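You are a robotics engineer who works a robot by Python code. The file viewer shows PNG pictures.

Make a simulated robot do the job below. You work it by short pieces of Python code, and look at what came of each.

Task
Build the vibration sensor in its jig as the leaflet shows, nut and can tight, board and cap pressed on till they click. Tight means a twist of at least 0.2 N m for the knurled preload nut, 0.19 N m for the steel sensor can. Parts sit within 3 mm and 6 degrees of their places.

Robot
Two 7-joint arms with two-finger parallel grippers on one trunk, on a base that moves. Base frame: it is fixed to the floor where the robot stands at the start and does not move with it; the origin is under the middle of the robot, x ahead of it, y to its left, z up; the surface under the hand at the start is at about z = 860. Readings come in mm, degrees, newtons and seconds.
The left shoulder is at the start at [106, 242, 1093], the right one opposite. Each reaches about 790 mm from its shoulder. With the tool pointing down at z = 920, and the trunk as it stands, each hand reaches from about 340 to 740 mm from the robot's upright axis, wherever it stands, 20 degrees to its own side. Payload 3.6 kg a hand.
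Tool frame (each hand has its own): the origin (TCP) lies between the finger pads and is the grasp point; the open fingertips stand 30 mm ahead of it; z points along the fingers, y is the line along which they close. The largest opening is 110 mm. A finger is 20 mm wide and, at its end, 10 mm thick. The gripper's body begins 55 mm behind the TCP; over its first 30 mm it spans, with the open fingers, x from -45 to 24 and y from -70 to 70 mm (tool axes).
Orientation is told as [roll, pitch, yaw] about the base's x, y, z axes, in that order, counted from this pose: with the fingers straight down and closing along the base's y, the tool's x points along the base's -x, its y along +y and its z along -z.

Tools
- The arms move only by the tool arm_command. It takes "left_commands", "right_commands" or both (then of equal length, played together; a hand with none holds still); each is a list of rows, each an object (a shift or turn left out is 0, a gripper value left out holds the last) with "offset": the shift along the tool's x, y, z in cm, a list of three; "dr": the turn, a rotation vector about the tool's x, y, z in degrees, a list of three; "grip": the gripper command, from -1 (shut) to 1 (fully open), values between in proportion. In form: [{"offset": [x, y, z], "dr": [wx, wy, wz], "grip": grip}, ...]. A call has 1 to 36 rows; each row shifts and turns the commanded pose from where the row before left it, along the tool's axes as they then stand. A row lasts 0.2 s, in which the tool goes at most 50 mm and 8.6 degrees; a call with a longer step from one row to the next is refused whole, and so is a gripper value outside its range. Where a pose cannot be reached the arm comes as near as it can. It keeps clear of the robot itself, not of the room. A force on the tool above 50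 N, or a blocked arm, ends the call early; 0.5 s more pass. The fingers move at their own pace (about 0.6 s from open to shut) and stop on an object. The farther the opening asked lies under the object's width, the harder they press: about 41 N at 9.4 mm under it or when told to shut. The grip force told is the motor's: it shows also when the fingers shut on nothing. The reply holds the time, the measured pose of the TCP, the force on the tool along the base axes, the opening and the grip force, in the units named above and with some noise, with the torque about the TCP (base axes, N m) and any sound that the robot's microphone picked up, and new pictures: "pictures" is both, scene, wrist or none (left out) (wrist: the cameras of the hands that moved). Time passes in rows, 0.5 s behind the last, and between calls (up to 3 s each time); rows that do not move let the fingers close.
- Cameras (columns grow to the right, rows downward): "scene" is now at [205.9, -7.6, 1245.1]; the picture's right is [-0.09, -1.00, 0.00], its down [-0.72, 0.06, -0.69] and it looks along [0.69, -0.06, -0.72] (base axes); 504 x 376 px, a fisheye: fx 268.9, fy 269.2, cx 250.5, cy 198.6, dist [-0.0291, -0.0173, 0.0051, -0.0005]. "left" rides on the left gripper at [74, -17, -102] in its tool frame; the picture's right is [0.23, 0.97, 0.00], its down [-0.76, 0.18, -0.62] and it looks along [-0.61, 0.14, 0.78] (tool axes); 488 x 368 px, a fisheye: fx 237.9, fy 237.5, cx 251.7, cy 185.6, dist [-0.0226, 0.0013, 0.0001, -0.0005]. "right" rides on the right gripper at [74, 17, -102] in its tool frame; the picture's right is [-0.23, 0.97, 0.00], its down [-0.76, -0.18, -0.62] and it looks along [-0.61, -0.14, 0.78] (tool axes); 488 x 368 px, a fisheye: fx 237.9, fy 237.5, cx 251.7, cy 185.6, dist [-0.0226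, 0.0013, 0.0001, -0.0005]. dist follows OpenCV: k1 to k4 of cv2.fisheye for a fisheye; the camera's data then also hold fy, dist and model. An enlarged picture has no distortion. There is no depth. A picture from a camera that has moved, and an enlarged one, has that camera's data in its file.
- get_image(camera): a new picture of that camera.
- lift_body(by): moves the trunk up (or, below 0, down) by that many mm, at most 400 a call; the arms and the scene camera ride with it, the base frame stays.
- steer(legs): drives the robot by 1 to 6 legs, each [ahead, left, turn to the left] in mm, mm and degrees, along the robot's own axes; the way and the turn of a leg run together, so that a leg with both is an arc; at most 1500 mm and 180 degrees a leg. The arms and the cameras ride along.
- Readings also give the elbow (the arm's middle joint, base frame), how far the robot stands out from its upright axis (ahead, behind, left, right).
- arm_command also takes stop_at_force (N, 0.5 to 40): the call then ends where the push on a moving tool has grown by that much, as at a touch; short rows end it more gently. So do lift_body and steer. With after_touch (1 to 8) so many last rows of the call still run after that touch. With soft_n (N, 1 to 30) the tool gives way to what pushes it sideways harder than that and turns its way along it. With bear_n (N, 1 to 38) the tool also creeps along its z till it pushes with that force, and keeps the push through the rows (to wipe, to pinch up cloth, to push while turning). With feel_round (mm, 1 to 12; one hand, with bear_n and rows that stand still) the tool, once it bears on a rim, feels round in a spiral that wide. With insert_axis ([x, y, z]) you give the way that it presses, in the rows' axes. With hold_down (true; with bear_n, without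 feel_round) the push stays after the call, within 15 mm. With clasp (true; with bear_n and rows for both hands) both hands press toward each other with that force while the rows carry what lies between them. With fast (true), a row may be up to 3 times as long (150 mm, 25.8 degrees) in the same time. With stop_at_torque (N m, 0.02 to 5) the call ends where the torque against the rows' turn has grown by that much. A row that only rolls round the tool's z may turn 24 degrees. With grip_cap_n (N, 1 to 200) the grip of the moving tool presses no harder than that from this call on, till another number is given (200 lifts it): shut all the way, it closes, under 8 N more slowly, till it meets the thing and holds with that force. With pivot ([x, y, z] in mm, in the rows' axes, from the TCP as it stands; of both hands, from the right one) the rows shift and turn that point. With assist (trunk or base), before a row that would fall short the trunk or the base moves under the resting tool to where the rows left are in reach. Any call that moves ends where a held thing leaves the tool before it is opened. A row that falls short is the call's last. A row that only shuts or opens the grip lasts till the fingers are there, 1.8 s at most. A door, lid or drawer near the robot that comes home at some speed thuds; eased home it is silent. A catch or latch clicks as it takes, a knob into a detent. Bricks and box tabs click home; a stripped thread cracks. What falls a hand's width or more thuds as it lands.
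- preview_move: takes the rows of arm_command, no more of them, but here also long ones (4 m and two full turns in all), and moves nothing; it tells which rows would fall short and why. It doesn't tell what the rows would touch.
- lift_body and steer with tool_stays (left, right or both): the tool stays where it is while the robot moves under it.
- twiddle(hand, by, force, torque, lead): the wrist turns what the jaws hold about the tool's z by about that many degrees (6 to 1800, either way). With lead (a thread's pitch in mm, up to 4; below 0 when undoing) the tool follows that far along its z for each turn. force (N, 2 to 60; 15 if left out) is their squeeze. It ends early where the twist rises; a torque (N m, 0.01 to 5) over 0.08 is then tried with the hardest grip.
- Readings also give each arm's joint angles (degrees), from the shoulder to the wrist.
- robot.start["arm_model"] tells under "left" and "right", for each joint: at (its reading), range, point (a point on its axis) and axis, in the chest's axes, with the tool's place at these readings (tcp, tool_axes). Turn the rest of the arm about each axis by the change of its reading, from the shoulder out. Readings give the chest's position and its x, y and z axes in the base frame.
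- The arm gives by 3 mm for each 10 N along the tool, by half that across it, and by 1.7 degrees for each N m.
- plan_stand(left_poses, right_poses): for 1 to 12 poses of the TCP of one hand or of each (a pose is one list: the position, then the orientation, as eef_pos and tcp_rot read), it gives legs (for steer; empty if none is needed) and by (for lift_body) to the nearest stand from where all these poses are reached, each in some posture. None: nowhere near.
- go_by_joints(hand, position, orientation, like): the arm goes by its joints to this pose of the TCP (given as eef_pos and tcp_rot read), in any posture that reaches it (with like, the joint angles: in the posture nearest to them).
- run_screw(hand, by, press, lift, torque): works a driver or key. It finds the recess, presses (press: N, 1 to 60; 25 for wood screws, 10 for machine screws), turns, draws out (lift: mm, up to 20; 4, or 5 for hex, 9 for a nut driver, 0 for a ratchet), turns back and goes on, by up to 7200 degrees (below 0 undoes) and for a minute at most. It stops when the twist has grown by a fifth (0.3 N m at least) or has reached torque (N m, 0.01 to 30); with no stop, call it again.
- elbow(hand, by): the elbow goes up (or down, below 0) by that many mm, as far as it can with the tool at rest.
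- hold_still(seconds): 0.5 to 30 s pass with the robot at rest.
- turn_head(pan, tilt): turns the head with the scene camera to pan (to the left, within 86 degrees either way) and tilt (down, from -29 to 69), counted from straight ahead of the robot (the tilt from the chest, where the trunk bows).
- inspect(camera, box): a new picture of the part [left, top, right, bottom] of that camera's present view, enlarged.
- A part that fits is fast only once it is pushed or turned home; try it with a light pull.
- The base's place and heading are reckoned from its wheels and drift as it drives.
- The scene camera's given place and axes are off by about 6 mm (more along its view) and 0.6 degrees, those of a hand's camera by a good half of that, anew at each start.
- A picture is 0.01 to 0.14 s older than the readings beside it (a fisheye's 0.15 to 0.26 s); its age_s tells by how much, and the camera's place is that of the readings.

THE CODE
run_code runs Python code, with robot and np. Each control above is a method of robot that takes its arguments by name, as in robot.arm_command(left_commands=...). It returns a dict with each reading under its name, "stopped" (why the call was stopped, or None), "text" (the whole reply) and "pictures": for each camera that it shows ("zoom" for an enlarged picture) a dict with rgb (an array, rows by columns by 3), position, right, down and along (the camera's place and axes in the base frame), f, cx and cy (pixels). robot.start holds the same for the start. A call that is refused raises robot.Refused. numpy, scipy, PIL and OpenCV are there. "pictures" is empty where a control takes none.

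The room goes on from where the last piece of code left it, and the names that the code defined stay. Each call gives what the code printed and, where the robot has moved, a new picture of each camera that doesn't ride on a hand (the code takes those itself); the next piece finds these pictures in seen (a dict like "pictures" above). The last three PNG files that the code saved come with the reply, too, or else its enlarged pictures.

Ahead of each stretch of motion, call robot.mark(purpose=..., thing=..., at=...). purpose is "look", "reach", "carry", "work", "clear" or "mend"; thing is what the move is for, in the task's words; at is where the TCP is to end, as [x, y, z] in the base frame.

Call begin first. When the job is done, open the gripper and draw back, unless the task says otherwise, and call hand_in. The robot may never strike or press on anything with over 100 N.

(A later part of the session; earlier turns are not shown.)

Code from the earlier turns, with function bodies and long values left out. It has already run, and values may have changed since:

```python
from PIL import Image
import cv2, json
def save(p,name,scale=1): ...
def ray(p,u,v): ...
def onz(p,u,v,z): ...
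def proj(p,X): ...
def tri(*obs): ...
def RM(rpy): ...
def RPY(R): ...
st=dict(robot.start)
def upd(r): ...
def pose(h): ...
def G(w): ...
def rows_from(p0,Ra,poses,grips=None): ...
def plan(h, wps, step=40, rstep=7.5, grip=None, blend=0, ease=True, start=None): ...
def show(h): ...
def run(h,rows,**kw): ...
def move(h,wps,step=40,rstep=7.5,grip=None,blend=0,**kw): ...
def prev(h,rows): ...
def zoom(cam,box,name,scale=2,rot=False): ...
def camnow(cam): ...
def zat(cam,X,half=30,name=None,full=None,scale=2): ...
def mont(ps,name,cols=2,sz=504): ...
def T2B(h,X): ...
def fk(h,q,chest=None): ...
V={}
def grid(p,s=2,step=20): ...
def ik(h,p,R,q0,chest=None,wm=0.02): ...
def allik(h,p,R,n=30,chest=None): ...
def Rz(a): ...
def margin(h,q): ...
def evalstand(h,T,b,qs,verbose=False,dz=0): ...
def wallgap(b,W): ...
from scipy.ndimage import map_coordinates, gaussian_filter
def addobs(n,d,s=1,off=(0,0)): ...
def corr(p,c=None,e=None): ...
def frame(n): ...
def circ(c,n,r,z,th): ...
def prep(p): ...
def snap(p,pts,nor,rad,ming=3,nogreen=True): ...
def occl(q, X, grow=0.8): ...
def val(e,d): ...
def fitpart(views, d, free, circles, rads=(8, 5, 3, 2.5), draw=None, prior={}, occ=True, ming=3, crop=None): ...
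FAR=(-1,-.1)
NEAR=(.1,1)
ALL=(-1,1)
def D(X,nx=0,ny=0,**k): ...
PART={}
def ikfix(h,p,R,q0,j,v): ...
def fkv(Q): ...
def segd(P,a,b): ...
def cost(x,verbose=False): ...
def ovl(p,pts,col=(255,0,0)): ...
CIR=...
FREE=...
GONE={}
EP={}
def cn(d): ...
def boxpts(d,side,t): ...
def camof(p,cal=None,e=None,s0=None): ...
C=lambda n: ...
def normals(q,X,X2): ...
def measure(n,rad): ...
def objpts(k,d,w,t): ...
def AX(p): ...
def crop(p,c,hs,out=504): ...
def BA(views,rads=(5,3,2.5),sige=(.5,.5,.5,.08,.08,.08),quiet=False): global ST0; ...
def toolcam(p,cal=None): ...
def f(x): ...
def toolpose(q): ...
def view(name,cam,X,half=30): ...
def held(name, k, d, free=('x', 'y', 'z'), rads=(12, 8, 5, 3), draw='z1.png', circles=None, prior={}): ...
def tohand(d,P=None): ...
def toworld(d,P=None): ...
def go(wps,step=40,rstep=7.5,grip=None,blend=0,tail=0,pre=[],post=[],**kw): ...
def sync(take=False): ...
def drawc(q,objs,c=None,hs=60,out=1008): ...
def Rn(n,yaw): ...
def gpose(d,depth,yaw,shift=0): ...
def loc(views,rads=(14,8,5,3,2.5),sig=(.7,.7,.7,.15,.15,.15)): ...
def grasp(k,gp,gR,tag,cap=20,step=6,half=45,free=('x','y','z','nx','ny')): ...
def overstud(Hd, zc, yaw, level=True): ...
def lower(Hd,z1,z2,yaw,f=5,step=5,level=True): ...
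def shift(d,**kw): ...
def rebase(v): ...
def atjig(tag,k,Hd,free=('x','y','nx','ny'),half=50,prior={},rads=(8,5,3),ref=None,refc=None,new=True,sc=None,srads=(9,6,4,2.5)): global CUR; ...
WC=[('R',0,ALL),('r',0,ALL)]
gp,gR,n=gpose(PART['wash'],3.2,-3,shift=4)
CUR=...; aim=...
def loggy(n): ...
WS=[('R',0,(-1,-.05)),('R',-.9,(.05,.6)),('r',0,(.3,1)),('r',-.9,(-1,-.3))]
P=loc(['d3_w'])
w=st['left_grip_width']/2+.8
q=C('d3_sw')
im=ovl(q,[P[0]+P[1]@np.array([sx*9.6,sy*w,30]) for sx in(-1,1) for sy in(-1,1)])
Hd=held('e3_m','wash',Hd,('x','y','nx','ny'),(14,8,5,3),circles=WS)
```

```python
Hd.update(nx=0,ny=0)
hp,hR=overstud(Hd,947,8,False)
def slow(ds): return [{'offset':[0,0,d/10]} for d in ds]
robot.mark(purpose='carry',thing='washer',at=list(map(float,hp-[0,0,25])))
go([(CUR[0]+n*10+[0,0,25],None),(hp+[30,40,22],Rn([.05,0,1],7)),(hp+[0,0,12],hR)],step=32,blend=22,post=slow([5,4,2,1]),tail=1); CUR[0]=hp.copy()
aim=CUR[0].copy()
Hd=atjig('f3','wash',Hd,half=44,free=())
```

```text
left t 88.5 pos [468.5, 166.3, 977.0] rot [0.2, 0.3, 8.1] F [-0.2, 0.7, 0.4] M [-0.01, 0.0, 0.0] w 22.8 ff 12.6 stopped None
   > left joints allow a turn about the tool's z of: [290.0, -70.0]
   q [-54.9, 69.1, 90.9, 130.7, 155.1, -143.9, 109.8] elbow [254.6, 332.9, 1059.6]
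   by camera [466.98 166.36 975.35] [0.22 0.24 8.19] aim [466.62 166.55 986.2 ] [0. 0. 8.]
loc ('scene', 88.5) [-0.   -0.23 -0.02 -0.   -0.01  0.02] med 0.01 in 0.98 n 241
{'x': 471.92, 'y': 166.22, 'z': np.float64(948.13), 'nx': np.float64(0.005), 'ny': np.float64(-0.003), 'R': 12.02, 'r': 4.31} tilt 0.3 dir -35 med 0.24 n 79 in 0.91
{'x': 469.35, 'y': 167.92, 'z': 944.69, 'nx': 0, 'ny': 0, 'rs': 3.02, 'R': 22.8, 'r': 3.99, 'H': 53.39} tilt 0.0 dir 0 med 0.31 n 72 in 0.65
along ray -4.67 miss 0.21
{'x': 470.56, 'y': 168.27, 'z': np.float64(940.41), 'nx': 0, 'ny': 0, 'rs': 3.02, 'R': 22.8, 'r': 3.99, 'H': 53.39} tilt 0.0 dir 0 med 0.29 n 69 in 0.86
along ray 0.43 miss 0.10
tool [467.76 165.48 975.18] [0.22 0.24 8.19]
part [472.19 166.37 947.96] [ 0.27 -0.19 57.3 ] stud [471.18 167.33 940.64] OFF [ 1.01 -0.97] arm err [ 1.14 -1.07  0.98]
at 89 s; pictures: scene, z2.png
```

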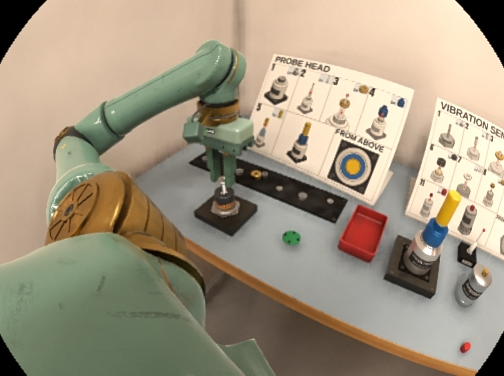

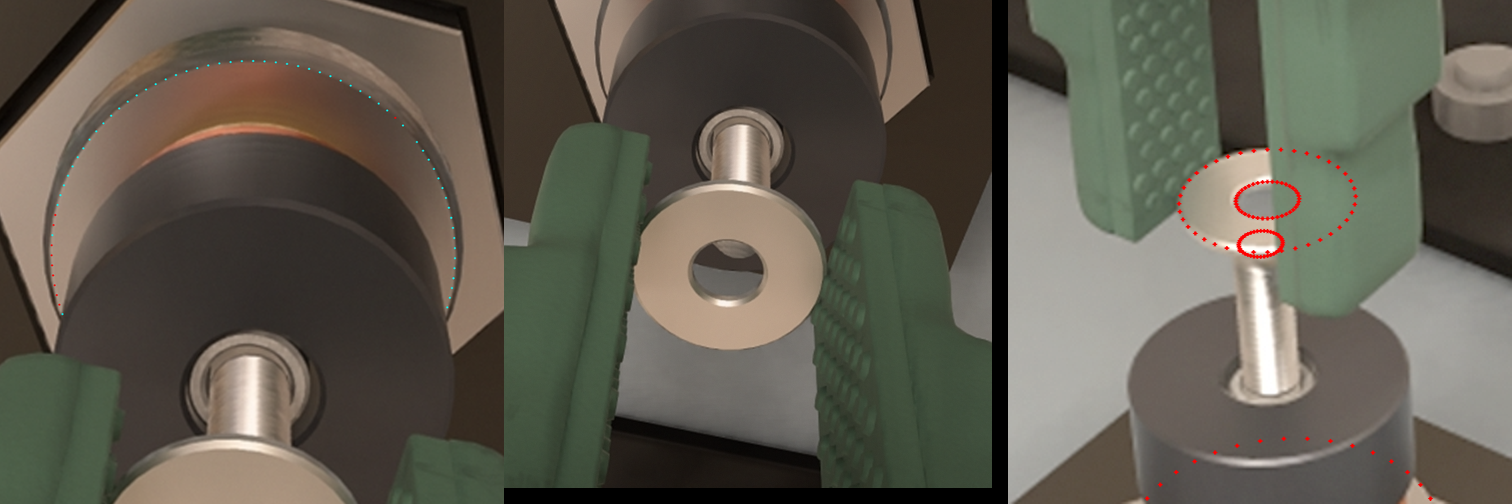

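```python
shift([-.8,.8,-4.7],step=2.4,stop_at_force=3)
def throughhole(tag,k,Hd,circles,scirc,half=40,new=True):
    # stud top in the hand camera and in the scene camera, relative to the held part
    global CUR
    B=cn(PART['base'])[0]; X=cn(toworld(Hd))[0]
    if new: view(tag+'_held','left',X,half); view(tag+'_s','scene',X-[0,0,8],20); view(tag+'_sj','scene',[471,166,895],36)
    key=('left',V[tag+'_held']['t']); EP[key]=np.zeros(6); P0=toolpose(C(tag+'_held')); EP[key][:3]=CUR[0]-P0[0]; loc([tag+'_s',tag+'_sj'],(8,5,3,2.5)); P0=toolpose(C(tag+'_held'))
    ds=fitpart([C(tag+'_s')],toworld(Hd,P0),['x','y'],scirc,(7,5,4,2.5),'z3.png')
    d=fitpart([C(tag+'_held')],PART['base'],['x','y'],circles,(12,8,5,3),'z1.png',occ=False)
    u=cn(d)[0]-C(tag+'_held')['position']; u/=np.linalg.norm(u); v=cn(ds)[0]-C(tag+'_s')['position']; v/=np.linalg.norm(v)
    e=B-cn(d)[0]; gap=cn(ds)[0]-cn(toworld(Hd,P0))[0]-e; s_=np.linalg.lstsq(np.c_[u,-v],gap,rcond=None)[0]; e=e+u*s_[0]
    P=[P0[0]+e,P0[1]]; W=toworld(Hd,P); print('miss %.2f'%np.linalg.norm(np.c_[u,-v]@s_-gap),'arm err',e,'part-stud',cn(W)[0]-B)
    mont([V[tag+'_held'],np.array(Image.open('z1.png')),np.array(Image.open('z3.png'))],'z2.png',3)
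    import os; os.remove('z1.png'); os.remove('z3.png')
    return P
P=throughhole('g3','wash',Hd,[('rs',0,ALL)],WC)
```

```text
left t 89.8 pos [466.0, 167.6, 970.3] rot [0.2, 0.3, 8.1] F [-0.2, -0.2, 0.7] M [0.0, 0.02, -0.01] w 22.8 ff 12.4 stopped None
   > left joints allow a turn about the tool's z of: [290.0, -70.0]
   q [-54.0, 68.3, 89.2, 131.1, 153.4, -143.0, 108.7] elbow [257.0, 334.5, 1060.2]
   by camera [464.98 166.19 969.35] [0.28 0.33 8.23] aim [466.96 166.28 970.48] [0.22 0.24 8.19]
loc ('scene', 89.8) [-0.04 -0.16 -0.05 -0.   -0.01  0.03] med 0.01 in 1.00 n 241
{'x': 470.46, 'y': 166.36, 'z': np.float64(943.26), 'nx': np.float64(0.006), 'ny': np.float64(-0.004), 'R': 12.02, 'r': 4.31} tilt 0.4 dir -32 med 0.24 n 71 in 0.90
{'x': 471.98, 'y': 167.79, 'z': 940.64, 'nx': 0, 'ny': 0, 'rs': 3.02, 'R': 22.8, 'r': 3.99, 'H': 53.39} tilt 0.0 dir 0 med 0.23 n 110 in 0.98
miss 0.06 arm err [-0.52 -0.36 -0.47] part-stud [-0.36 -0.5   2.15]
at 90 s; pictures: scene, z2.png
```

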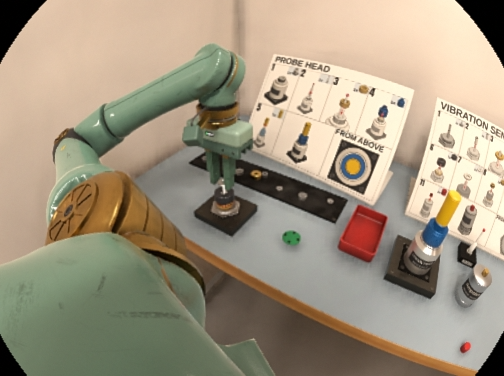

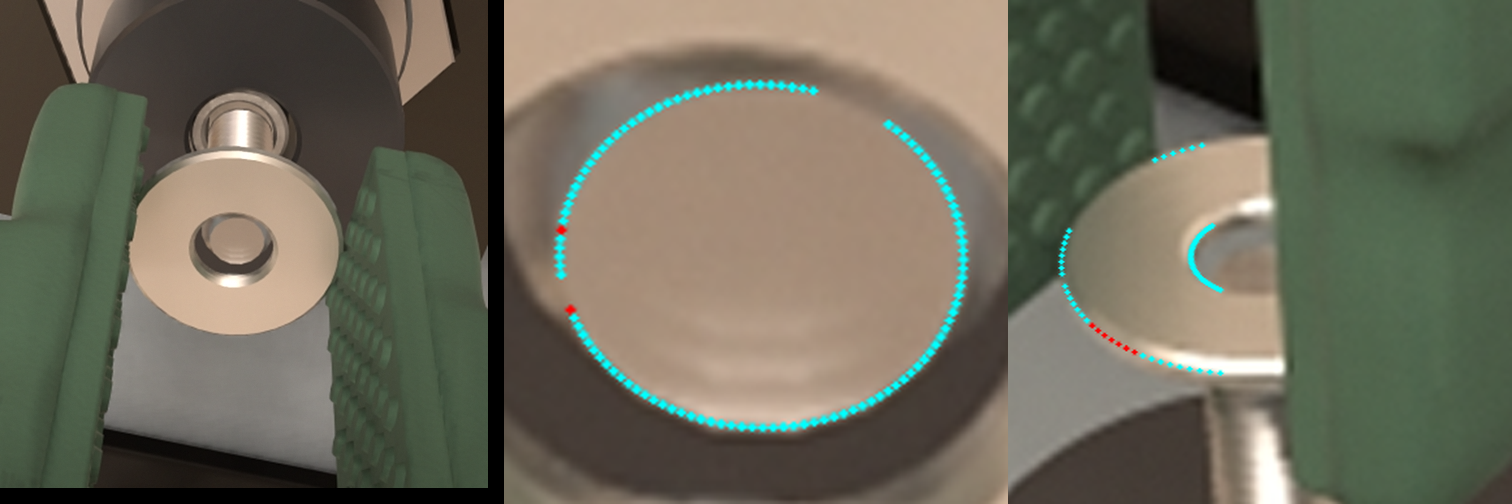

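```python
CUR=P
r=go([(CUR[0]+[.3,.45,-.5],None),(CUR[0]+[.3,.45,921.7-942.8],None)],step=2.6,stop_at_force=3)
view('h3_s','scene',[471.6,166,920],20); view('h3_l','left',[471,167,922],50); mont([V['h3_l'],V['h3_s']],'z1.png')
```

```text
left t 92.6 pos [467.5, 167.1, 949.0] rot [0.1, 0.2, 8.3] F [0.0, 0.4, -0.9] M [-0.01, -0.03, 0.0] w 22.7 ff 11.8 stopped stopped in row 10 (left hand): the force on the tool changed by as much as was asked; the commanded pose now lies on the row's line, as far along as the tool got
   > left joints allow a turn about the tool's z of: [290.0, -70.0]
   > stopped in row 10 (left hand): the force on the tool changed by as much as was asked; the commanded pose now lies on the row's line, as far along as the tool got
   q [-48.7, 66.7, 81.3, 131.7, 148.2, -141.1, 106.3] elbow [250.2, 330.9, 1043.2]
   by camera [467.75 168.22 949.41] [0.05 0.23 8.16] aim [466.74 166.37 948.92] [0.28 0.33 8.23]
at 93 s; pictures: scene, z1.png
```

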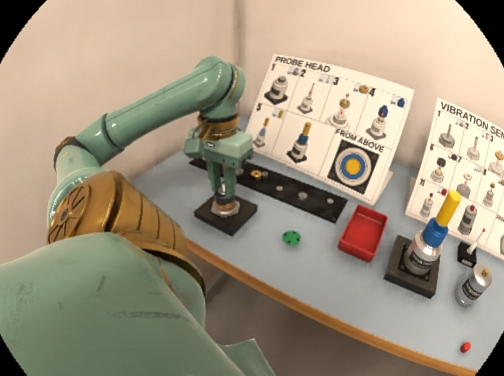

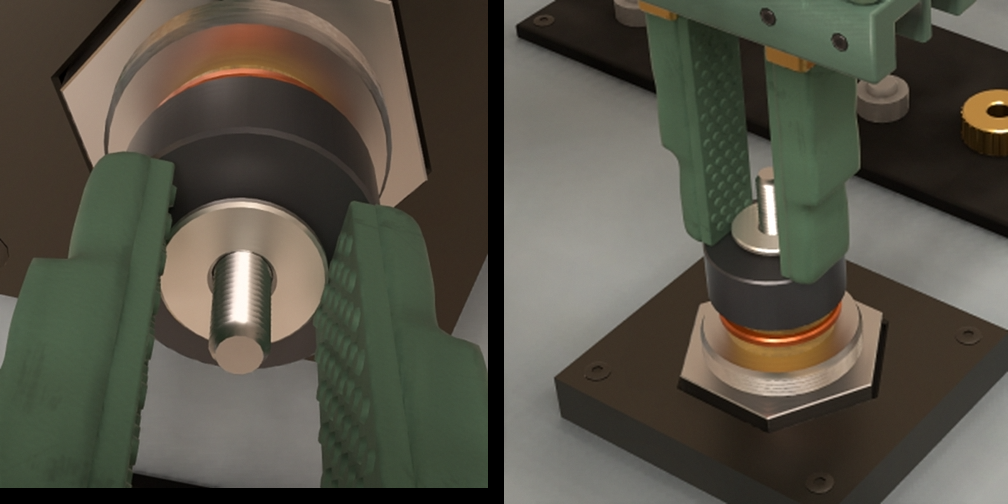

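```python
pg=tri((C('c_nut'),148,408),(C('b_nut'),154,367),(C('s2_w'),317,217)); print(pg,np.degrees(np.arctan2(*(pg[0]-cn(PART['nut'])[0])[1::-1])))
CUR=[np.array([466.7,166.6,949.0]),RM([.15,.25,8.2])]
gp,gR,n=gpose(PART['nut'],8.5,-30); print(gp,RPY(gR))
robot.mark(purpose='clear',thing='washer',at=[466.7,166.6,990])
run('left',[{'grip':G(40)}])
robot.mark(purpose='reach',thing='knurled preload nut',at=list(map(float,gp)))
go([([CUR[0][0],CUR[0][1],997],None),(gp+n*55,gR),(gp+n*22,None)],step=34,blend=18,post=slow([4,2]),tail=1); CUR[0]=gp+n*16
view('i3_m','left',cn(PART['nut'])[0],44); view('i3_w','left',[605,200,868],100)
aim=CUR[0].copy(); P=loc(['i3_m','i3_w']); print(P[0]-aim); print(cn(tohand(PART['nut'],P)))
view('i3_s','scene',[471.6,166,910],22); rebase('i3_s'); mont([V['i3_m'],V['i3_s']],'z1.png')
```

```text
(array([627.73, 184.79, 873.25]), [0.25, 0.25, 0.35]) -38.98837136492729
[610.1  199.06 896.16] [  0.   0. -30.]
left t 93.2 pos [467.2, 167.6, 949.2] rot [0.0, 0.2, 8.3] F [0.2, -0.3, 1.8] M [-0.04, -0.04, 0.01] w 39.8 ff 0.4 stopped None
   > left joints allow a turn about the tool's z of: [290.0, -70.0]
left t 95.8 pos [609.2, 200.7, 912.6] rot [0.0, -0.3, -30.1] F [0.5, 0.2, -0.3] M [-0.03, -0.01, -0.02] w 39.8 ff 0.1 stopped None
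   > left joints allow a turn about the tool's z of: [210.0, -130.0]
   q [-40.5, 85.3, 59.4, 98.5, 127.0, -116.5, 36.7] elbow [340.4, 310.0, 1078.4]
   by camera [610.14 200.06 912.4 ] [  0.02  -0.39 -30.07] aim [610.1  199.06 918.16] [  0.   0. -30.]
loc ('left', 95.8) [-0.05 -0.5  -0.02 -0.02  0.   -0.07] med 0.30 in 0.84 n 161
   tool [610.06 199.43 912.4 ] [  0.    -0.4  -30.14]
[-0.04  0.37  0.23]
(array([ -0.05,  -0.3 , -37.73]), array([0.01, 0.  , 1.  ]))
loc ('scene', 95.8) [-0.15 -0.11  0.05 -0.   -0.   -0.  ] med 0.01 in 0.98 n 98
{'x': 471.15, 'y': 167.33, 'z': 940.64, 'nx': 0, 'ny': 0, 'rs': 3.02, 'R': 22.8, 'r': 3.99, 'H': 53.39} tilt 0.0 dir 0 med 0.21 n 163 in 0.90
at 96 s; pictures: scene, z1.png
```

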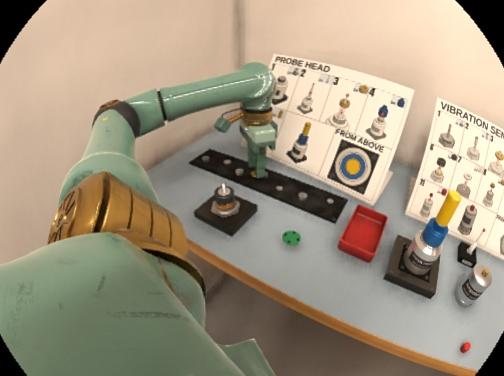

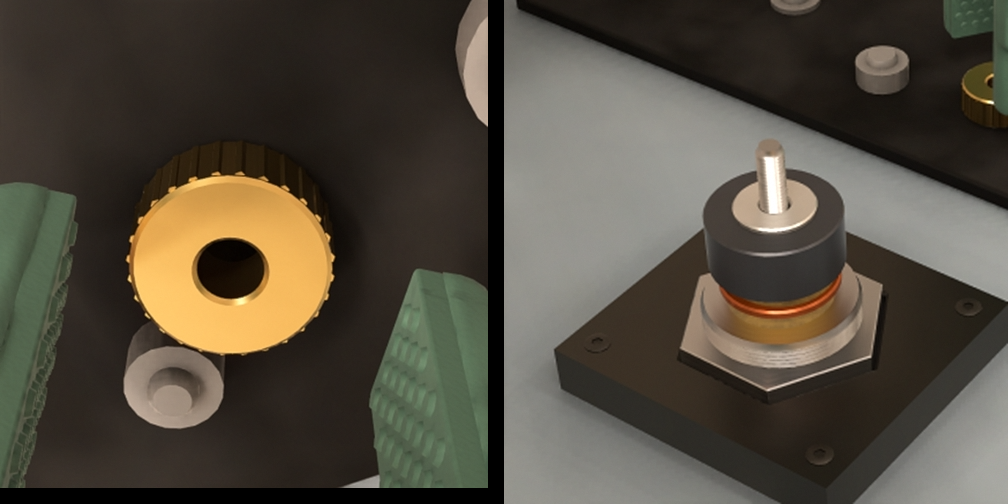

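```python
CUR=[aim+.5*(P[0]-aim),RM([0,-.2,-30.1])]
Hd=grasp('nut',gp,gR,'j3_m',cap=30,half=44)
assert abs(Hd['y'])<1 and 22<st['left_grip_width']<28
Hd=held('j3_m','nut',dict(Hd,x=0,y=0,z=-21.3,nx=0,ny=0),('x','y'))
hp,hR=overstud(Hd,956,35,False)
robot.mark(purpose='carry',thing='knurled preload nut',at=list(map(float,hp-[0,0,20])))
go([(CUR[0]+n*35,None),(hp+[40,10,22],[0,0,30]),(hp+[0,0,12],hR)],step=32,rstep=8.3,blend=22,post=slow([5,4,2,1]),tail=1); CUR[0]=hp.copy()
aim=CUR[0].copy()
NS=[('r',0,ALL),('R',0,ALL),('R+.3',-10,(.3,1))]
MREF=dict(PART['base'])
Hd=atjig('k3','nut',Hd,half=44,free=(),sc=NS)
```

```text
left t 97.0 pos [609.1, 201.0, 897.4] rot [0.0, -0.3, -30.1] F [1.4, 0.6, -0.5] M [0.01, 0.0, 0.02] w 39.8 ff 0.1 stopped None
   > left joints allow a turn about the tool's z of: [210.0, -130.0]
   q [-41.2, 85.1, 57.1, 98.5, 124.2, -112.3, 34.4] elbow [342.0, 309.2, 1079.2]
   by camera [609.64 199.86 895.68] [  0.    -0.3  -30.18] aim [610.1  199.06 896.16] [  0.   0. -30.]
left t 98.2 pos [609.3, 200.6, 897.9] rot [0.0, 0.2, -30.2] F [0.2, -0.2, 0.9] M [0.04, -0.01, 0.01] w 25.1 ff 24.6 stopped None
   > left joints allow a turn about the tool's z of: [210.0, -130.0]
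   by camera [610.64 199.74 896.81] [  0.13   0.17 -30.13] aim [610.1  199.06 896.16] [  0.   0. -30.]
{'x': -8.47, 'y': -1.65, 'z': -7.21, 'nx': 0.173, 'ny': 0.055, 'R': 13.06, 'r': 4.36} tilt 10.5 dir 18 med 0.69 n 148 in 0.57
Traceback (most recent call last):
  File "code71", line 4, in <module>
    assert abs(Hd['y'])<1 and 22<st['left_grip_width']<28
           ^^^^^^^^^^^^^^^^^^^^^^^^^^^^^^^^^^^^^^^^^^^^^^
AssertionError
at 98 s; pictures: scene, z1.png
```

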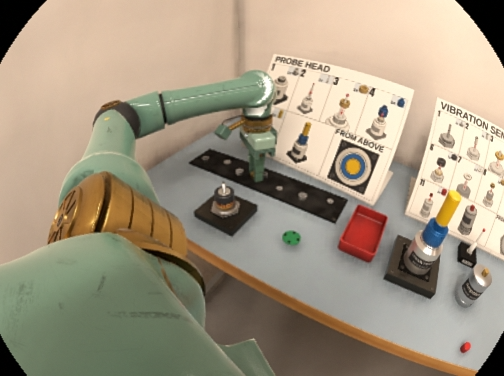

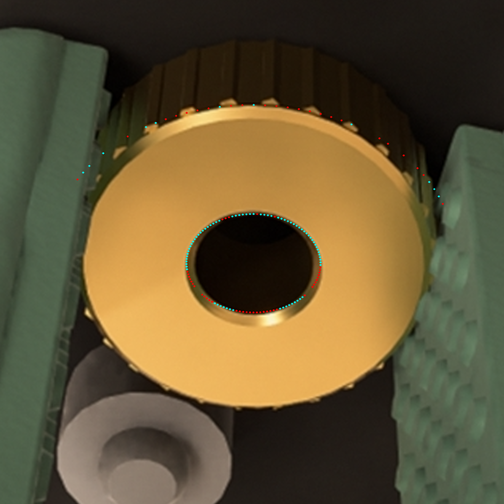

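```python
NT=[('Rt',.6,(-1,.45))]
Hd=held('j3_m','nut',dict(Hd,x=0,y=0,z=-21.7,nx=0,ny=0,Rt=12.45),('x','y','Rt'),(10,6,4,3),circles=NT)
```

```text
{'x': 0.88, 'y': 0.12, 'z': -21.7, 'nx': 0, 'ny': 0, 'R': 13.06, 'r': 4.36, 'Rt': 12.48} tilt 0.0 dir 0 med 0.25 n 49 in 0.90
at 98 s; pictures: z1.png
```

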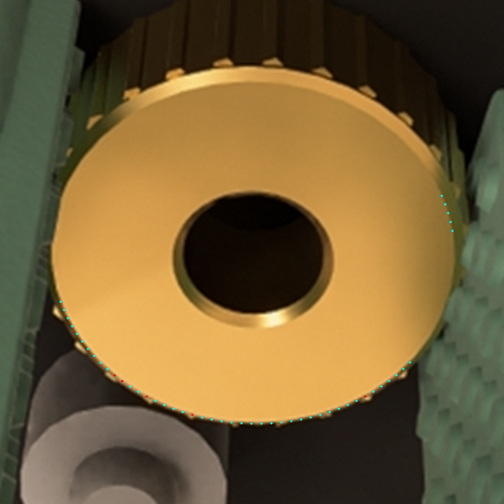

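```python
hp,hR=overstud(Hd,956,35,False)
robot.mark(purpose='carry',thing='knurled preload nut',at=list(map(float,hp-[0,0,20])))
go([(CUR[0]+n*35,None),(hp+[40,10,22],[0,0,30]),(hp+[0,0,12],hR)],step=32,rstep=8.3,blend=22,post=slow([5,4,2,1]),tail=1); CUR[0]=hp.copy()
aim=CUR[0].copy()
NS=[('r',0,ALL),('R',0,ALL),('R+.3',-10,(.3,1))]; CIR['nut_old']=CIR['nut']; del FREE['nut']; CIR['nut']=NT+[('r',0,(.5,1))]
Hd=atjig('k3','nut',Hd,half=44,free=('x','y'),sc=NS,rads=(4,3))
```

```text
left t 101.4 pos [469.8, 167.5, 978.0] rot [-0.2, -0.1, 35.0] F [-0.2, 0.6, -0.6] M [-0.01, 0.01, 0.0] w 25.1 ff 24.2 stopped None
   > left joints allow a turn about the tool's z of: [320.0, -40.0]
   q [-53.0, 69.1, 89.8, 130.1, 155.6, -145.2, 137.1] elbow [257.3, 332.2, 1059.6]
   by camera [471.63 168.29 977.52] [-0.05 -0.11 35.06] aim [470.5  166.73 989.7 ] [ 0.  0. 35.]
loc ('scene', 101.4) [-0.22 -0.19  0.    0.01 -0.01  0.02] med 0.01 in 0.95 n 187
{'x': 1.01, 'y': 0.22, 'z': -21.7, 'nx': 0, 'ny': 0, 'R': 13.06, 'r': 4.36, 'Rt': 12.48} tilt 0.0 dir 0 med 0.37 n 61 in 0.61
{'x': 471.44, 'y': 168.5, 'z': np.float64(955.83), 'nx': np.float64(-0.002), 'ny': np.float64(-0.0), 'R': 13.06, 'r': 4.36, 'Rt': 12.48} tilt 0.1 dir -169 med 0.48 n 226 in 0.80
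{'x': 469.85, 'y': 165.53, 'z': 946.7, 'nx': 0, 'ny': 0, 'rs': 3.02, 'R': 22.8, 'r': 3.99, 'H': 53.39} tilt 0.0 dir 0 med 0.24 n 71 in 0.87
along ray -5.74 miss 0.03
{'x': 471.55, 'y': 167.13, 'z': np.float64(941.39), 'nx': 0, 'ny': 0, 'rs': 3.02, 'R': 22.8, 'r': 3.99, 'H': 53.39} tilt 0.0 dir 0 med 0.72 n 51 in 0.57
along ray -0.15 miss 0.12
tool [471.19 168.45 976.92] [-0.05 -0.11 35.06]
part [471.93 169.22 955.22] [-0.12 -0.02 57.3 ] stud [471.15 167.33 940.64] OFF [0.79 1.89] arm err [ 0.69  1.72 -0.78]
at 101 s; pictures: scene, z2.png
```

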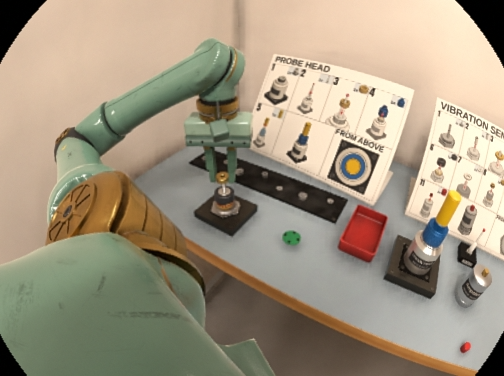

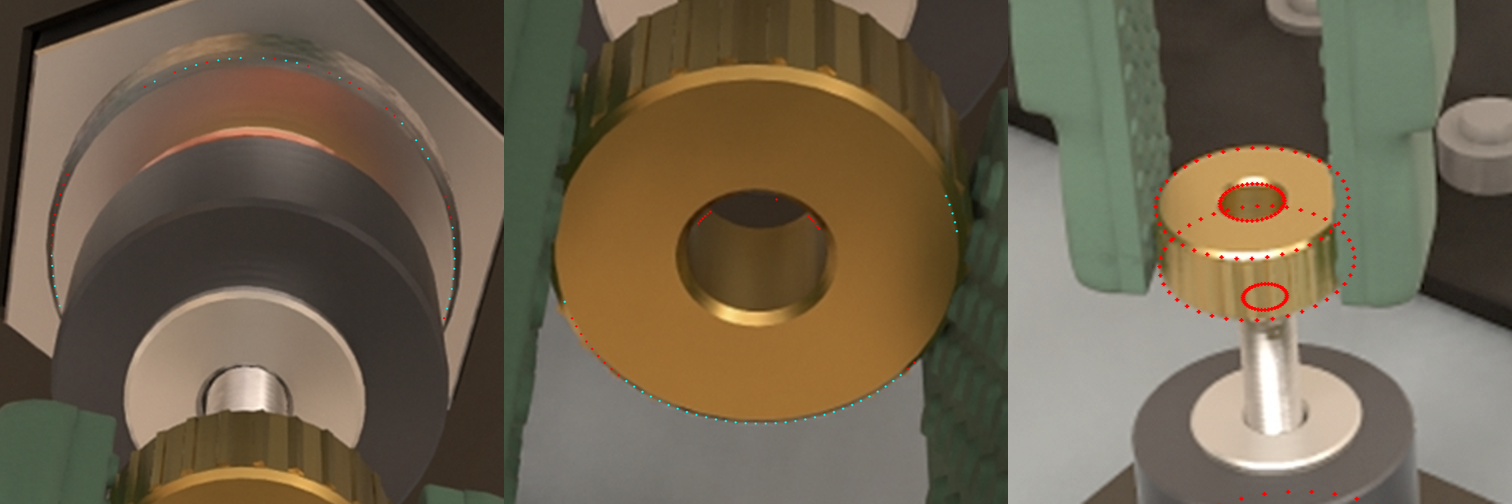

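```python
Hd.update(x=.88,y=.1)
view('k3_jig','left',[471,167,880],85); EP[('left',V['k3_jig']['t'])]=np.zeros(6); Pj=loc(['k3_jig']); print('by jig',cn(toworld(Hd,Pj))[0]-cn(PART['base'])[0])
B=cn(PART['base'])[0]
WREF=fitpart([C('k3_s'),C('k3_base'),C('i3_s')],dict(PART['wash'],x=B[0],y=B[1],z=920,nx=0,ny=0),['x','y','z'],[('R',0,(-.5,1))],(8,5,3),'z5.png')
CUR=[aim.copy(),hR]; _=atjig('k3','nut',Hd,half=44,free=(),sc=NS[:2],new=False,ref=WREF,refc=[('R',0,(-.5,1))])
```

```text
loc ('left', 101.4) [-0.49 -0.34 -0.04 -0.04  0.1   0.01] med 0.01 in 0.97 n 58
   tool [470.97 167.88 977.35] [-0.03 -0.01 35.07]
by jig [ 0.49  1.13 15.01]
{'x': 471.8, 'y': 167.58, 'z': 919.16, 'nx': 0, 'ny': 0, 'R': 12.02, 'r': 4.31} tilt 0.0 dir 0 med 0.23 n 236 in 0.94
loc ('scene', 101.4) [-0.21 -0.19 -0.01  0.01 -0.01  0.02] med 0.01 in 0.95 n 187
{'x': 471.29, 'y': 168.5, 'z': np.float64(955.83), 'nx': np.float64(-0.002), 'ny': np.float64(-0.0), 'R': 13.06, 'r': 4.36, 'Rt': 12.48} tilt 0.1 dir -169 med 0.28 n 181 in 0.86
{'x': 472.5, 'y': 167.85, 'z': 919.89, 'nx': 0, 'ny': 0, 'R': 12.02, 'r': 4.31} tilt 0.0 dir 0 med 0.18 n 73 in 0.84
along ray -0.88 miss 0.17
{'x': 472.72, 'y': 168.07, 'z': np.float64(919.09), 'nx': 0, 'ny': 0, 'R': 12.02, 'r': 4.31} tilt 0.0 dir 0 med 0.26 n 73 in 0.85
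along ray 0.10 miss 0.18
tool [470.75 167.83 977.5 ] [-0.05 -0.11 35.06]
part [471.46 168.42 955.8 ] [-0.12 -0.02 57.3 ] stud [471.15 167.33 940.64] OFF [0.31 1.09] arm err [ 0.25  1.1  -0.2 ]
at 101 s; pictures: z5.png, z2.png
```

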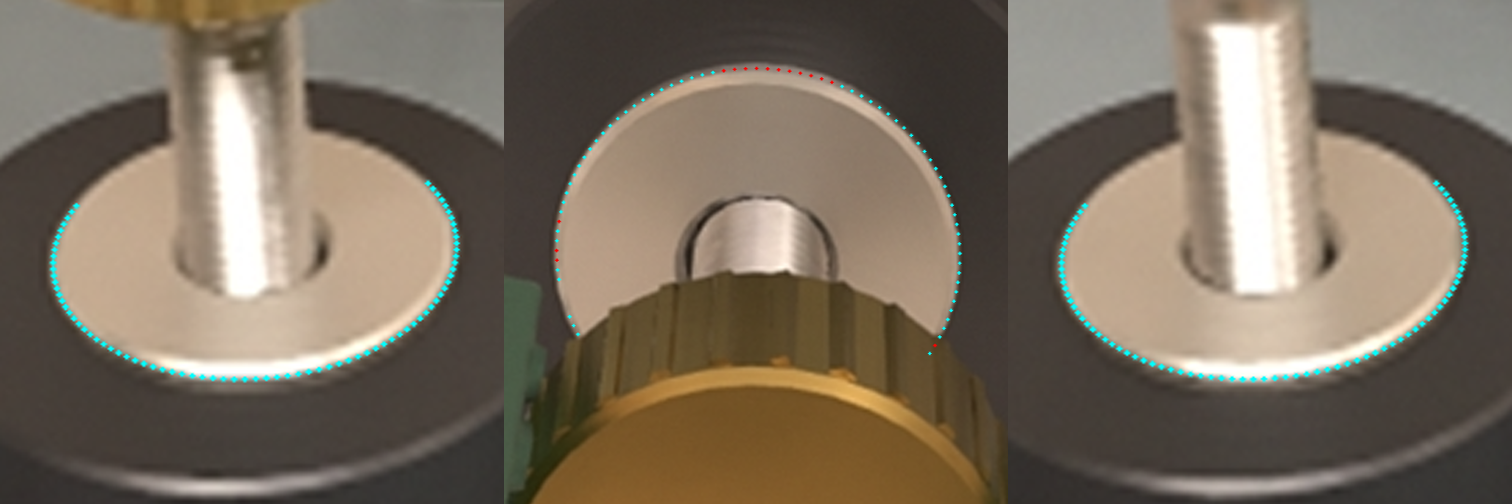

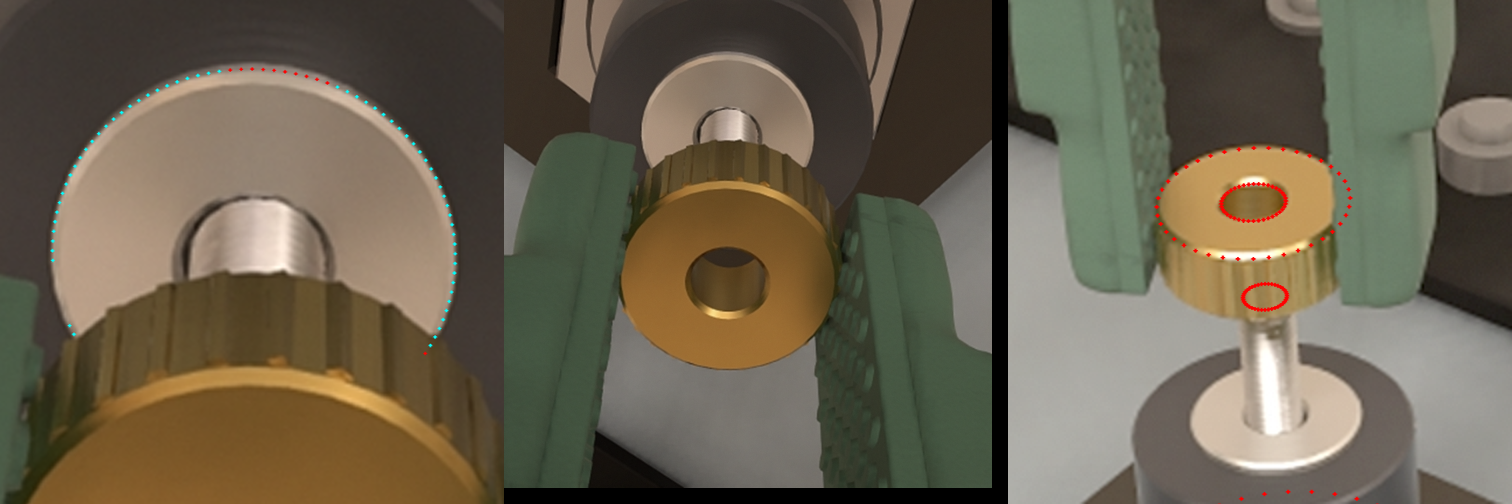

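```python
r=go([(CUR[0]+[-.3,-.85,-2],None),(CUR[0]+[-.3,-.85,931-955.7],None)],step=2.4,stop_at_force=4)
def look(tag,zc=935):
    view(tag+'_jig','left',[471,167,880],95); view(tag+'_l','left',[471,167,zc],50); view(tag+'_s','scene',[471,167,zc-10],20); view(tag+'_sj','scene',[471,166,895],36)
    loc([tag+'_s',tag+'_sj'],(8,5,3,2.5)); mont([V[tag+'_l'],V[tag+'_s']],'z2.png')
    try: return loc([tag+'_jig'])
    except ValueError: print('no jig edges')
P=look('l3',CUR[0][2]-25); print(cn(toworld(Hd,P))[0],cn(PART['base'])[0])
```

```text
left t 104.2 pos [470.5, 167.4, 957.7] rot [-0.1, -0.3, 35.0] F [0.4, 1.5, -0.3] M [0.04, -0.01, 0.04] w 25.1 ff 24.6 stopped stopped in row 11 (left hand): the force on the tool changed by as much as was asked; the commanded pose now lies on the row's line, as far along as the tool got
   > left joints allow a turn about the tool's z of: [320.0, -40.0]
   > stopped in row 11 (left hand): the force on the tool changed by as much as was asked; the commanded pose now lies on the row's line, as far along as the tool got
   q [-50.2, 67.7, 83.9, 131.3, 149.4, -141.4, 133.8] elbow [252.6, 333.8, 1045.6]
   by camera [471.55 167.02 956.9 ] [-0.11 -0.26 35.01] aim [470.45 166.98 952.8 ] [-0.05 -0.11 35.06]
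loc ('scene', 104.2) [-0.09 -0.25  0.02  0.01 -0.    0.01] med 0.01 in 0.99 n 167
loc ('left', 104.2) [-0.36 -0.21 -0.02 -0.02  0.07  0.01] med 0.02 in 0.97 n 60
   tool [471.05 166.78 956.79] [-0.08 -0.2  35.03]
[471.8  167.39 935.09] [471.15 167.33 940.64]
at 104 s; pictures: scene, z2.png
```

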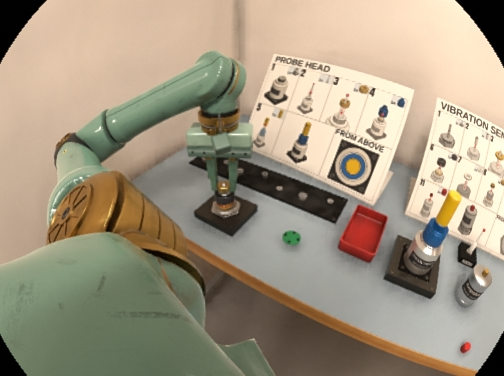

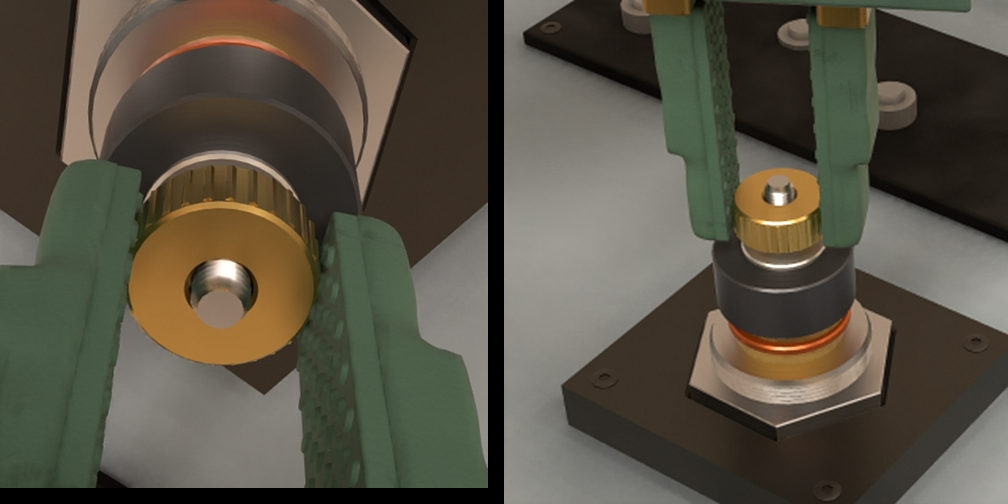

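```python
robot.mark(purpose='work',thing='knurled preload nut',at=[471.1,167.1,952.5])
z0=P[0][2]
rows=[{'dr':[0,0,a]} for a in [12]+[23]*12+[12]]
print(robot.preview_move(left_commands=rows)['text'])
try: r=run('left',rows,bear_n=3,stop_at_torque=.2,pivot=[-.5,.1,0])
except robot.Refused as ex:
    print('refused',ex); r=run('left',rows,bear_n=3,stop_at_torque=.2)
sync(True); print(st['left_joint angles'])
P=look('m3',CUR[0][2]-25); print(cn(toworld(Hd,P))[0])
```

```text
every row is in reach
left t 107.4 pos [470.4, 166.7, 956.9] rot [0.2, -0.2, 95.0] F [-1.5, 0.3, 0.1] M [0.0, -0.02, 0.02] w 25.1 ff 24.3 stopped None
   > left joints allow a turn about the tool's z of: [20.0, -340.0]
   by camera [471.44 166.33 957.46] [ 0.13 -0.1  94.96] aim [471.55 167.02 956.9 ] [-0.11 -0.26 35.01]
[-30.8, 66.1, 69.9, 131.1, 165.1, -163.3, -147.1]
loc ('scene', 107.4) [-0.33 -0.29  0.07  0.01 -0.01  0.02] med 0.01 in 0.99 n 165
loc ('left', 107.4) [ 0.16  0.02 -0.05  0.   -0.03 -0.01] med 1.31 in 0.29 n 7
   tool [471.66 166.35 957.4 ] [ 0.11 -0.1  94.95]
[471.44 167.26 935.7 ]
at 107 s; pictures: scene, z2.png
```

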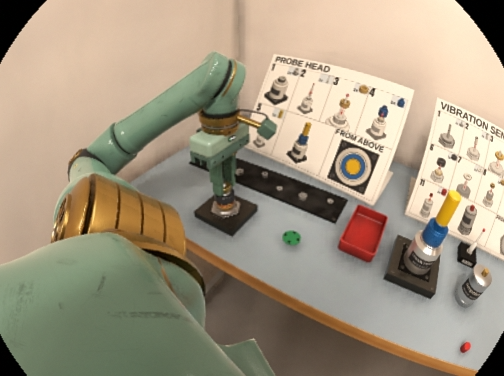

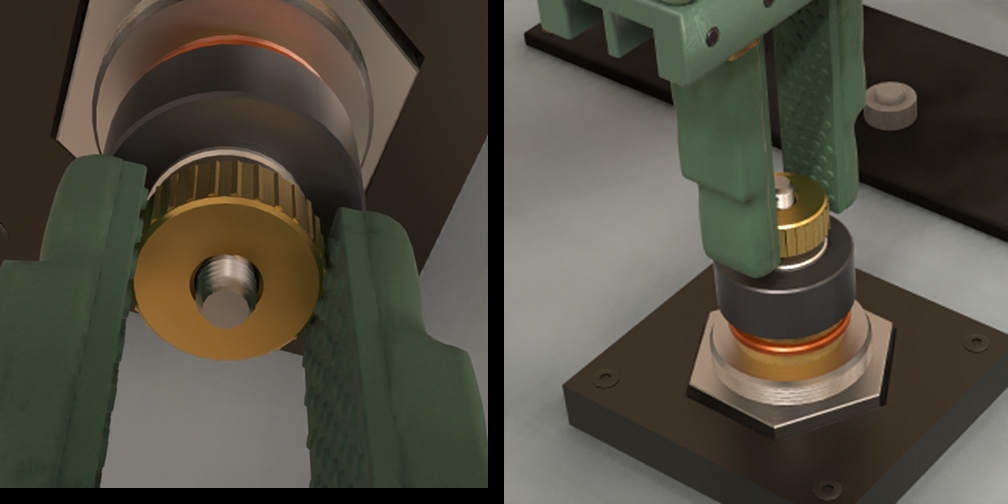

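```python
def nutz(tag,z=935,draw=None):
    B=cn(PART['base'])[0]
    d=fitpart([C(tag+'_s')],dict(Hd,x=B[0],y=B[1],z=z),['x','y','z'],[('R',0,ALL),('r',0,(.2,1))],(5,3,2.5),draw,prior={'x':(B[0],.02),'y':(B[1],.02)})
    return d
nutz('l3',draw='z1.png'); nutz('m3',draw='z2.png')
for t_ in('l3','m3'):
    d=held(t_+'_l','base',dict(PART['base'],x=.88,y=.1,z=-16),('y','z'),(10,6,3),draw=None,circles=[('rs',0,ALL)])
    d=held(t_+'_l','nut',Hd,('y','z'),(6,3),draw=None,circles=NT)
print(st['text'])
```

```text
{'x': 471.15, 'y': 166.7, 'z': 935.73, 'nx': 0, 'ny': 0, 'R': 13.06, 'r': 4.36, 'Rt': 12.48} tilt 0.0 dir 0 med 0.24 n 116 in 0.84
{'x': 471.14, 'y': 167.33, 'z': 935.1, 'nx': 0, 'ny': 0, 'R': 13.06, 'r': 4.36, 'Rt': 12.48} tilt 0.0 dir 0 med 0.69 n 65 in 0.54
{'x': 0.88, 'y': 0.12, 'z': -16.69, 'nx': 0, 'ny': 0, 'rs': 3.02, 'R': 22.8, 'r': 3.99, 'H': 53.39} tilt 0.0 dir 0 med 0.15 n 117 in 0.86
{'x': 0.88, 'y': 0.15, 'z': -21.86, 'nx': 0, 'ny': 0, 'R': 13.06, 'r': 4.36, 'Rt': 12.48} tilt 0.0 dir 0 med 0.56 n 48 in 0.71
{'x': 0.88, 'y': 0.16, 'z': -15.57, 'nx': 0, 'ny': 0, 'rs': 3.02, 'R': 22.8, 'r': 3.99, 'H': 53.39} tilt 0.0 dir 0 med 0.14 n 111 in 0.91
{'x': 0.88, 'y': 0.1, 'z': -21.72, 'nx': 0, 'ny': 0, 'R': 13.06, 'r': 4.36, 'Rt': 12.48} tilt 0.0 dir 0 med 0.33 n 49 in 0.82
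time_s: 107.4
left_eef_pos: [470.4, 166.7, 956.9]
left_tcp_rot: [0.2, -0.2, 95.0]
left_force: [-1.5, 0.3, 0.1]
left_moment: [0.0, -0.02, 0.02]
left_grip_width: 25.1
left_finger_force: 24.3
left_joint angles: [-30.8, 66.1, 69.9, 131.1, 165.1, -163.3, -147.1]
left_elbow: [265.6, 322.4, 1013.9]
right_eef_pos: [317.9, -590.3, 1113.6]
right_tcp_rot: [0.0, 0.1, -23.4]
right_force: [-0.4, 0.1, -0.4]
right_moment: [-0.01, 0.04, 0.01]
right_grip_width: 110.0
right_finger_force: 0.2
right_joint angles: [163.6, 49.7, -127.5, 106.0, -90.9, 113.9, -172.8]
right_elbow: [40.9, -671.2, 1273.1]
left joints allow a turn about the tool's z of: [20.0, -340.0]
trunk travel left (down, up): [-209.0, 554.0]
robot x, y, heading: [17.8, -153.6, -23.3]
stands out: [505.0, 311.0, 603.0, 542.0]
chest position: [94.7, -188.5, 1096.0]
chest axes: [[0.89, -0.3872, -0.241], [0.3989, 0.917, -0.0001], [0.221, -0.0961, 0.9705]]
head pan, tilt: [63.9, 40.0]
at 107 s; pictures: z1.png, z2.png
```

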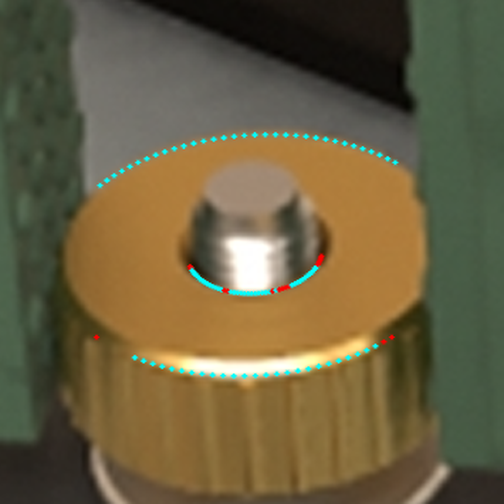

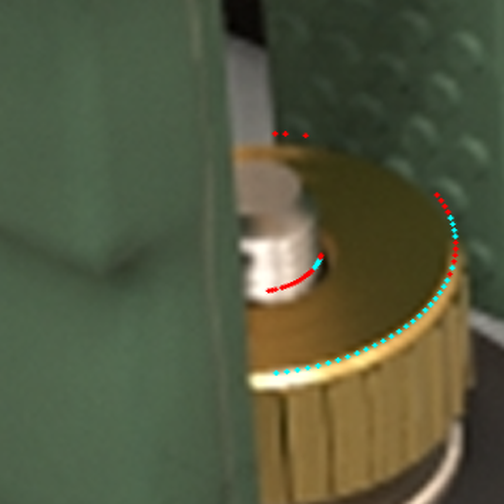

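```python
robot.mark(purpose='work',thing='knurled preload nut',at=[471.1,167.1,952.5])
r=upd(robot.twiddle(hand='left',by=1300,force=20,torque=0.3,lead=1.25)); show('left'); print(st['left_joint angles']); sync(True)
P=look('n3',932); nutz('n3',931,'z1.png')
```

```text
left t 167.6 pos [469.6, 168.0, 954.4] rot [-0.1, -0.2, -113.0] F [0.5, 0.2, 0.3] M [-0.03, 0.01, 0.02] w 38.9 ff 0.1 stopped the twist at the wrist rose to the torque asked for
   > fingers rolled: 1162.0
   > strokes: 10
   > stopped: the twist at the wrist rose to the torque asked for
[-63.1, 67.8, 92.4, 131.0, 143.8, -131.2, -22.2]
   by camera [470.01 168.14 955.68] [  -0.03   -0.15 -113.05] aim [471.44 166.33 957.46] [ 0.13 -0.1  94.96]
loc ('scene', 167.6) [-0.12 -0.13  0.07 -0.    0.    0.01] med 0.02 in 0.97 n 154
loc ('left', 167.6) [ 0.68  0.23 -0.84  0.08 -0.13  0.02] med 0.37 in 0.60 n 40
   tool [470.95 168.51 954.7 ] [   0.06   -0.03 -113.03]
{'x': 471.65, 'y': 167.33, 'z': 929.98, 'nx': 0, 'ny': 0, 'R': 13.06, 'r': 4.36, 'Rt': 12.48} tilt 0.0 dir 0 med 0.36 n 164 in 0.76
at 168 s; pictures: scene, z2.png, z1.png
```

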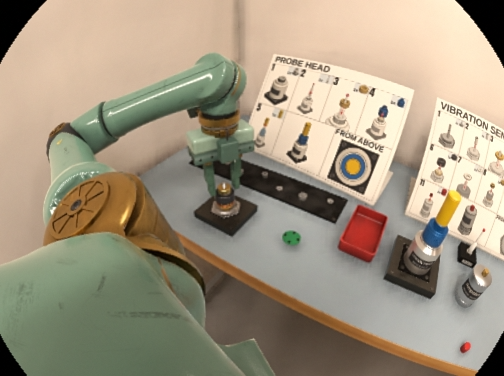

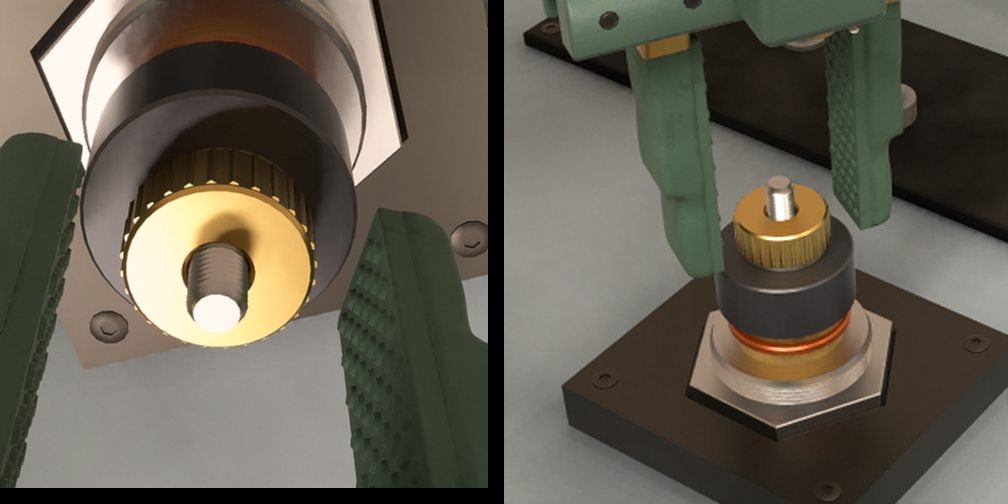

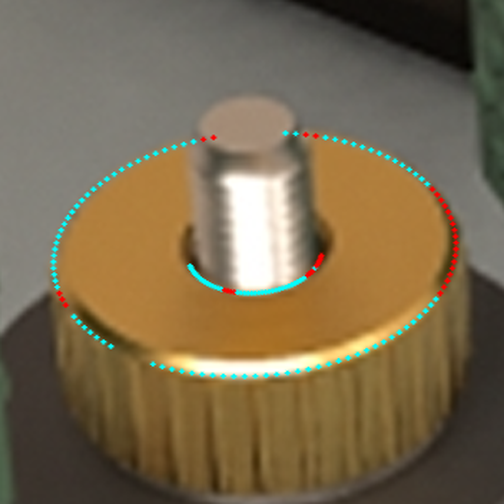

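```python
view('o3_board','scene',[498,12,870],16); view('o3_can','scene',[586,-363,905],20); view('o3_cap','scene',[471,-395,868],12)
X=onz(C('o3_board'),252,252,870)
def blobc(n,f):
    a=V[n]['rgb'].astype(int); m=f(a[...,0],a[...,1],a[...,2]).astype(np.uint8); cs,_=cv2.findContours(m,cv2.RETR_EXTERNAL,cv2.CHAIN_APPROX_NONE); return cv2.fitEllipse(max(cs,key=cv2.contourArea))[0]
grn=lambda r,g,b:(g>r+40)&(g>b+25)
X,e=tri(*[(C(n),*blobc(n,grn)) for n in('o3_board','s_board')]); print(X,e)
CIR['board']=[('R',0,FAR),('R','-h',NEAR)]
PART['board']=fitpart([C('o3_board'),C('s_board')],D(X,R=18,h=1.5),['x','y','z','nx','ny','R','h'],CIR['board'],(10,6,4,2.5),'z1.png')
mont([V['o3_board'],V['o3_can'],V['o3_cap']],'z2.png',3)
```

```text
[498.29  18.07 866.45] [0.05, 0.05]
{'x': 497.99, 'y': 18.02, 'z': 867.55, 'nx': -0.006, 'ny': -0.001, 'R': 18.1, 'h': -0.51} tilt 0.4 dir -171 med 0.03 n 224 in 0.97
at 168 s; pictures: z1.png, z2.png
```

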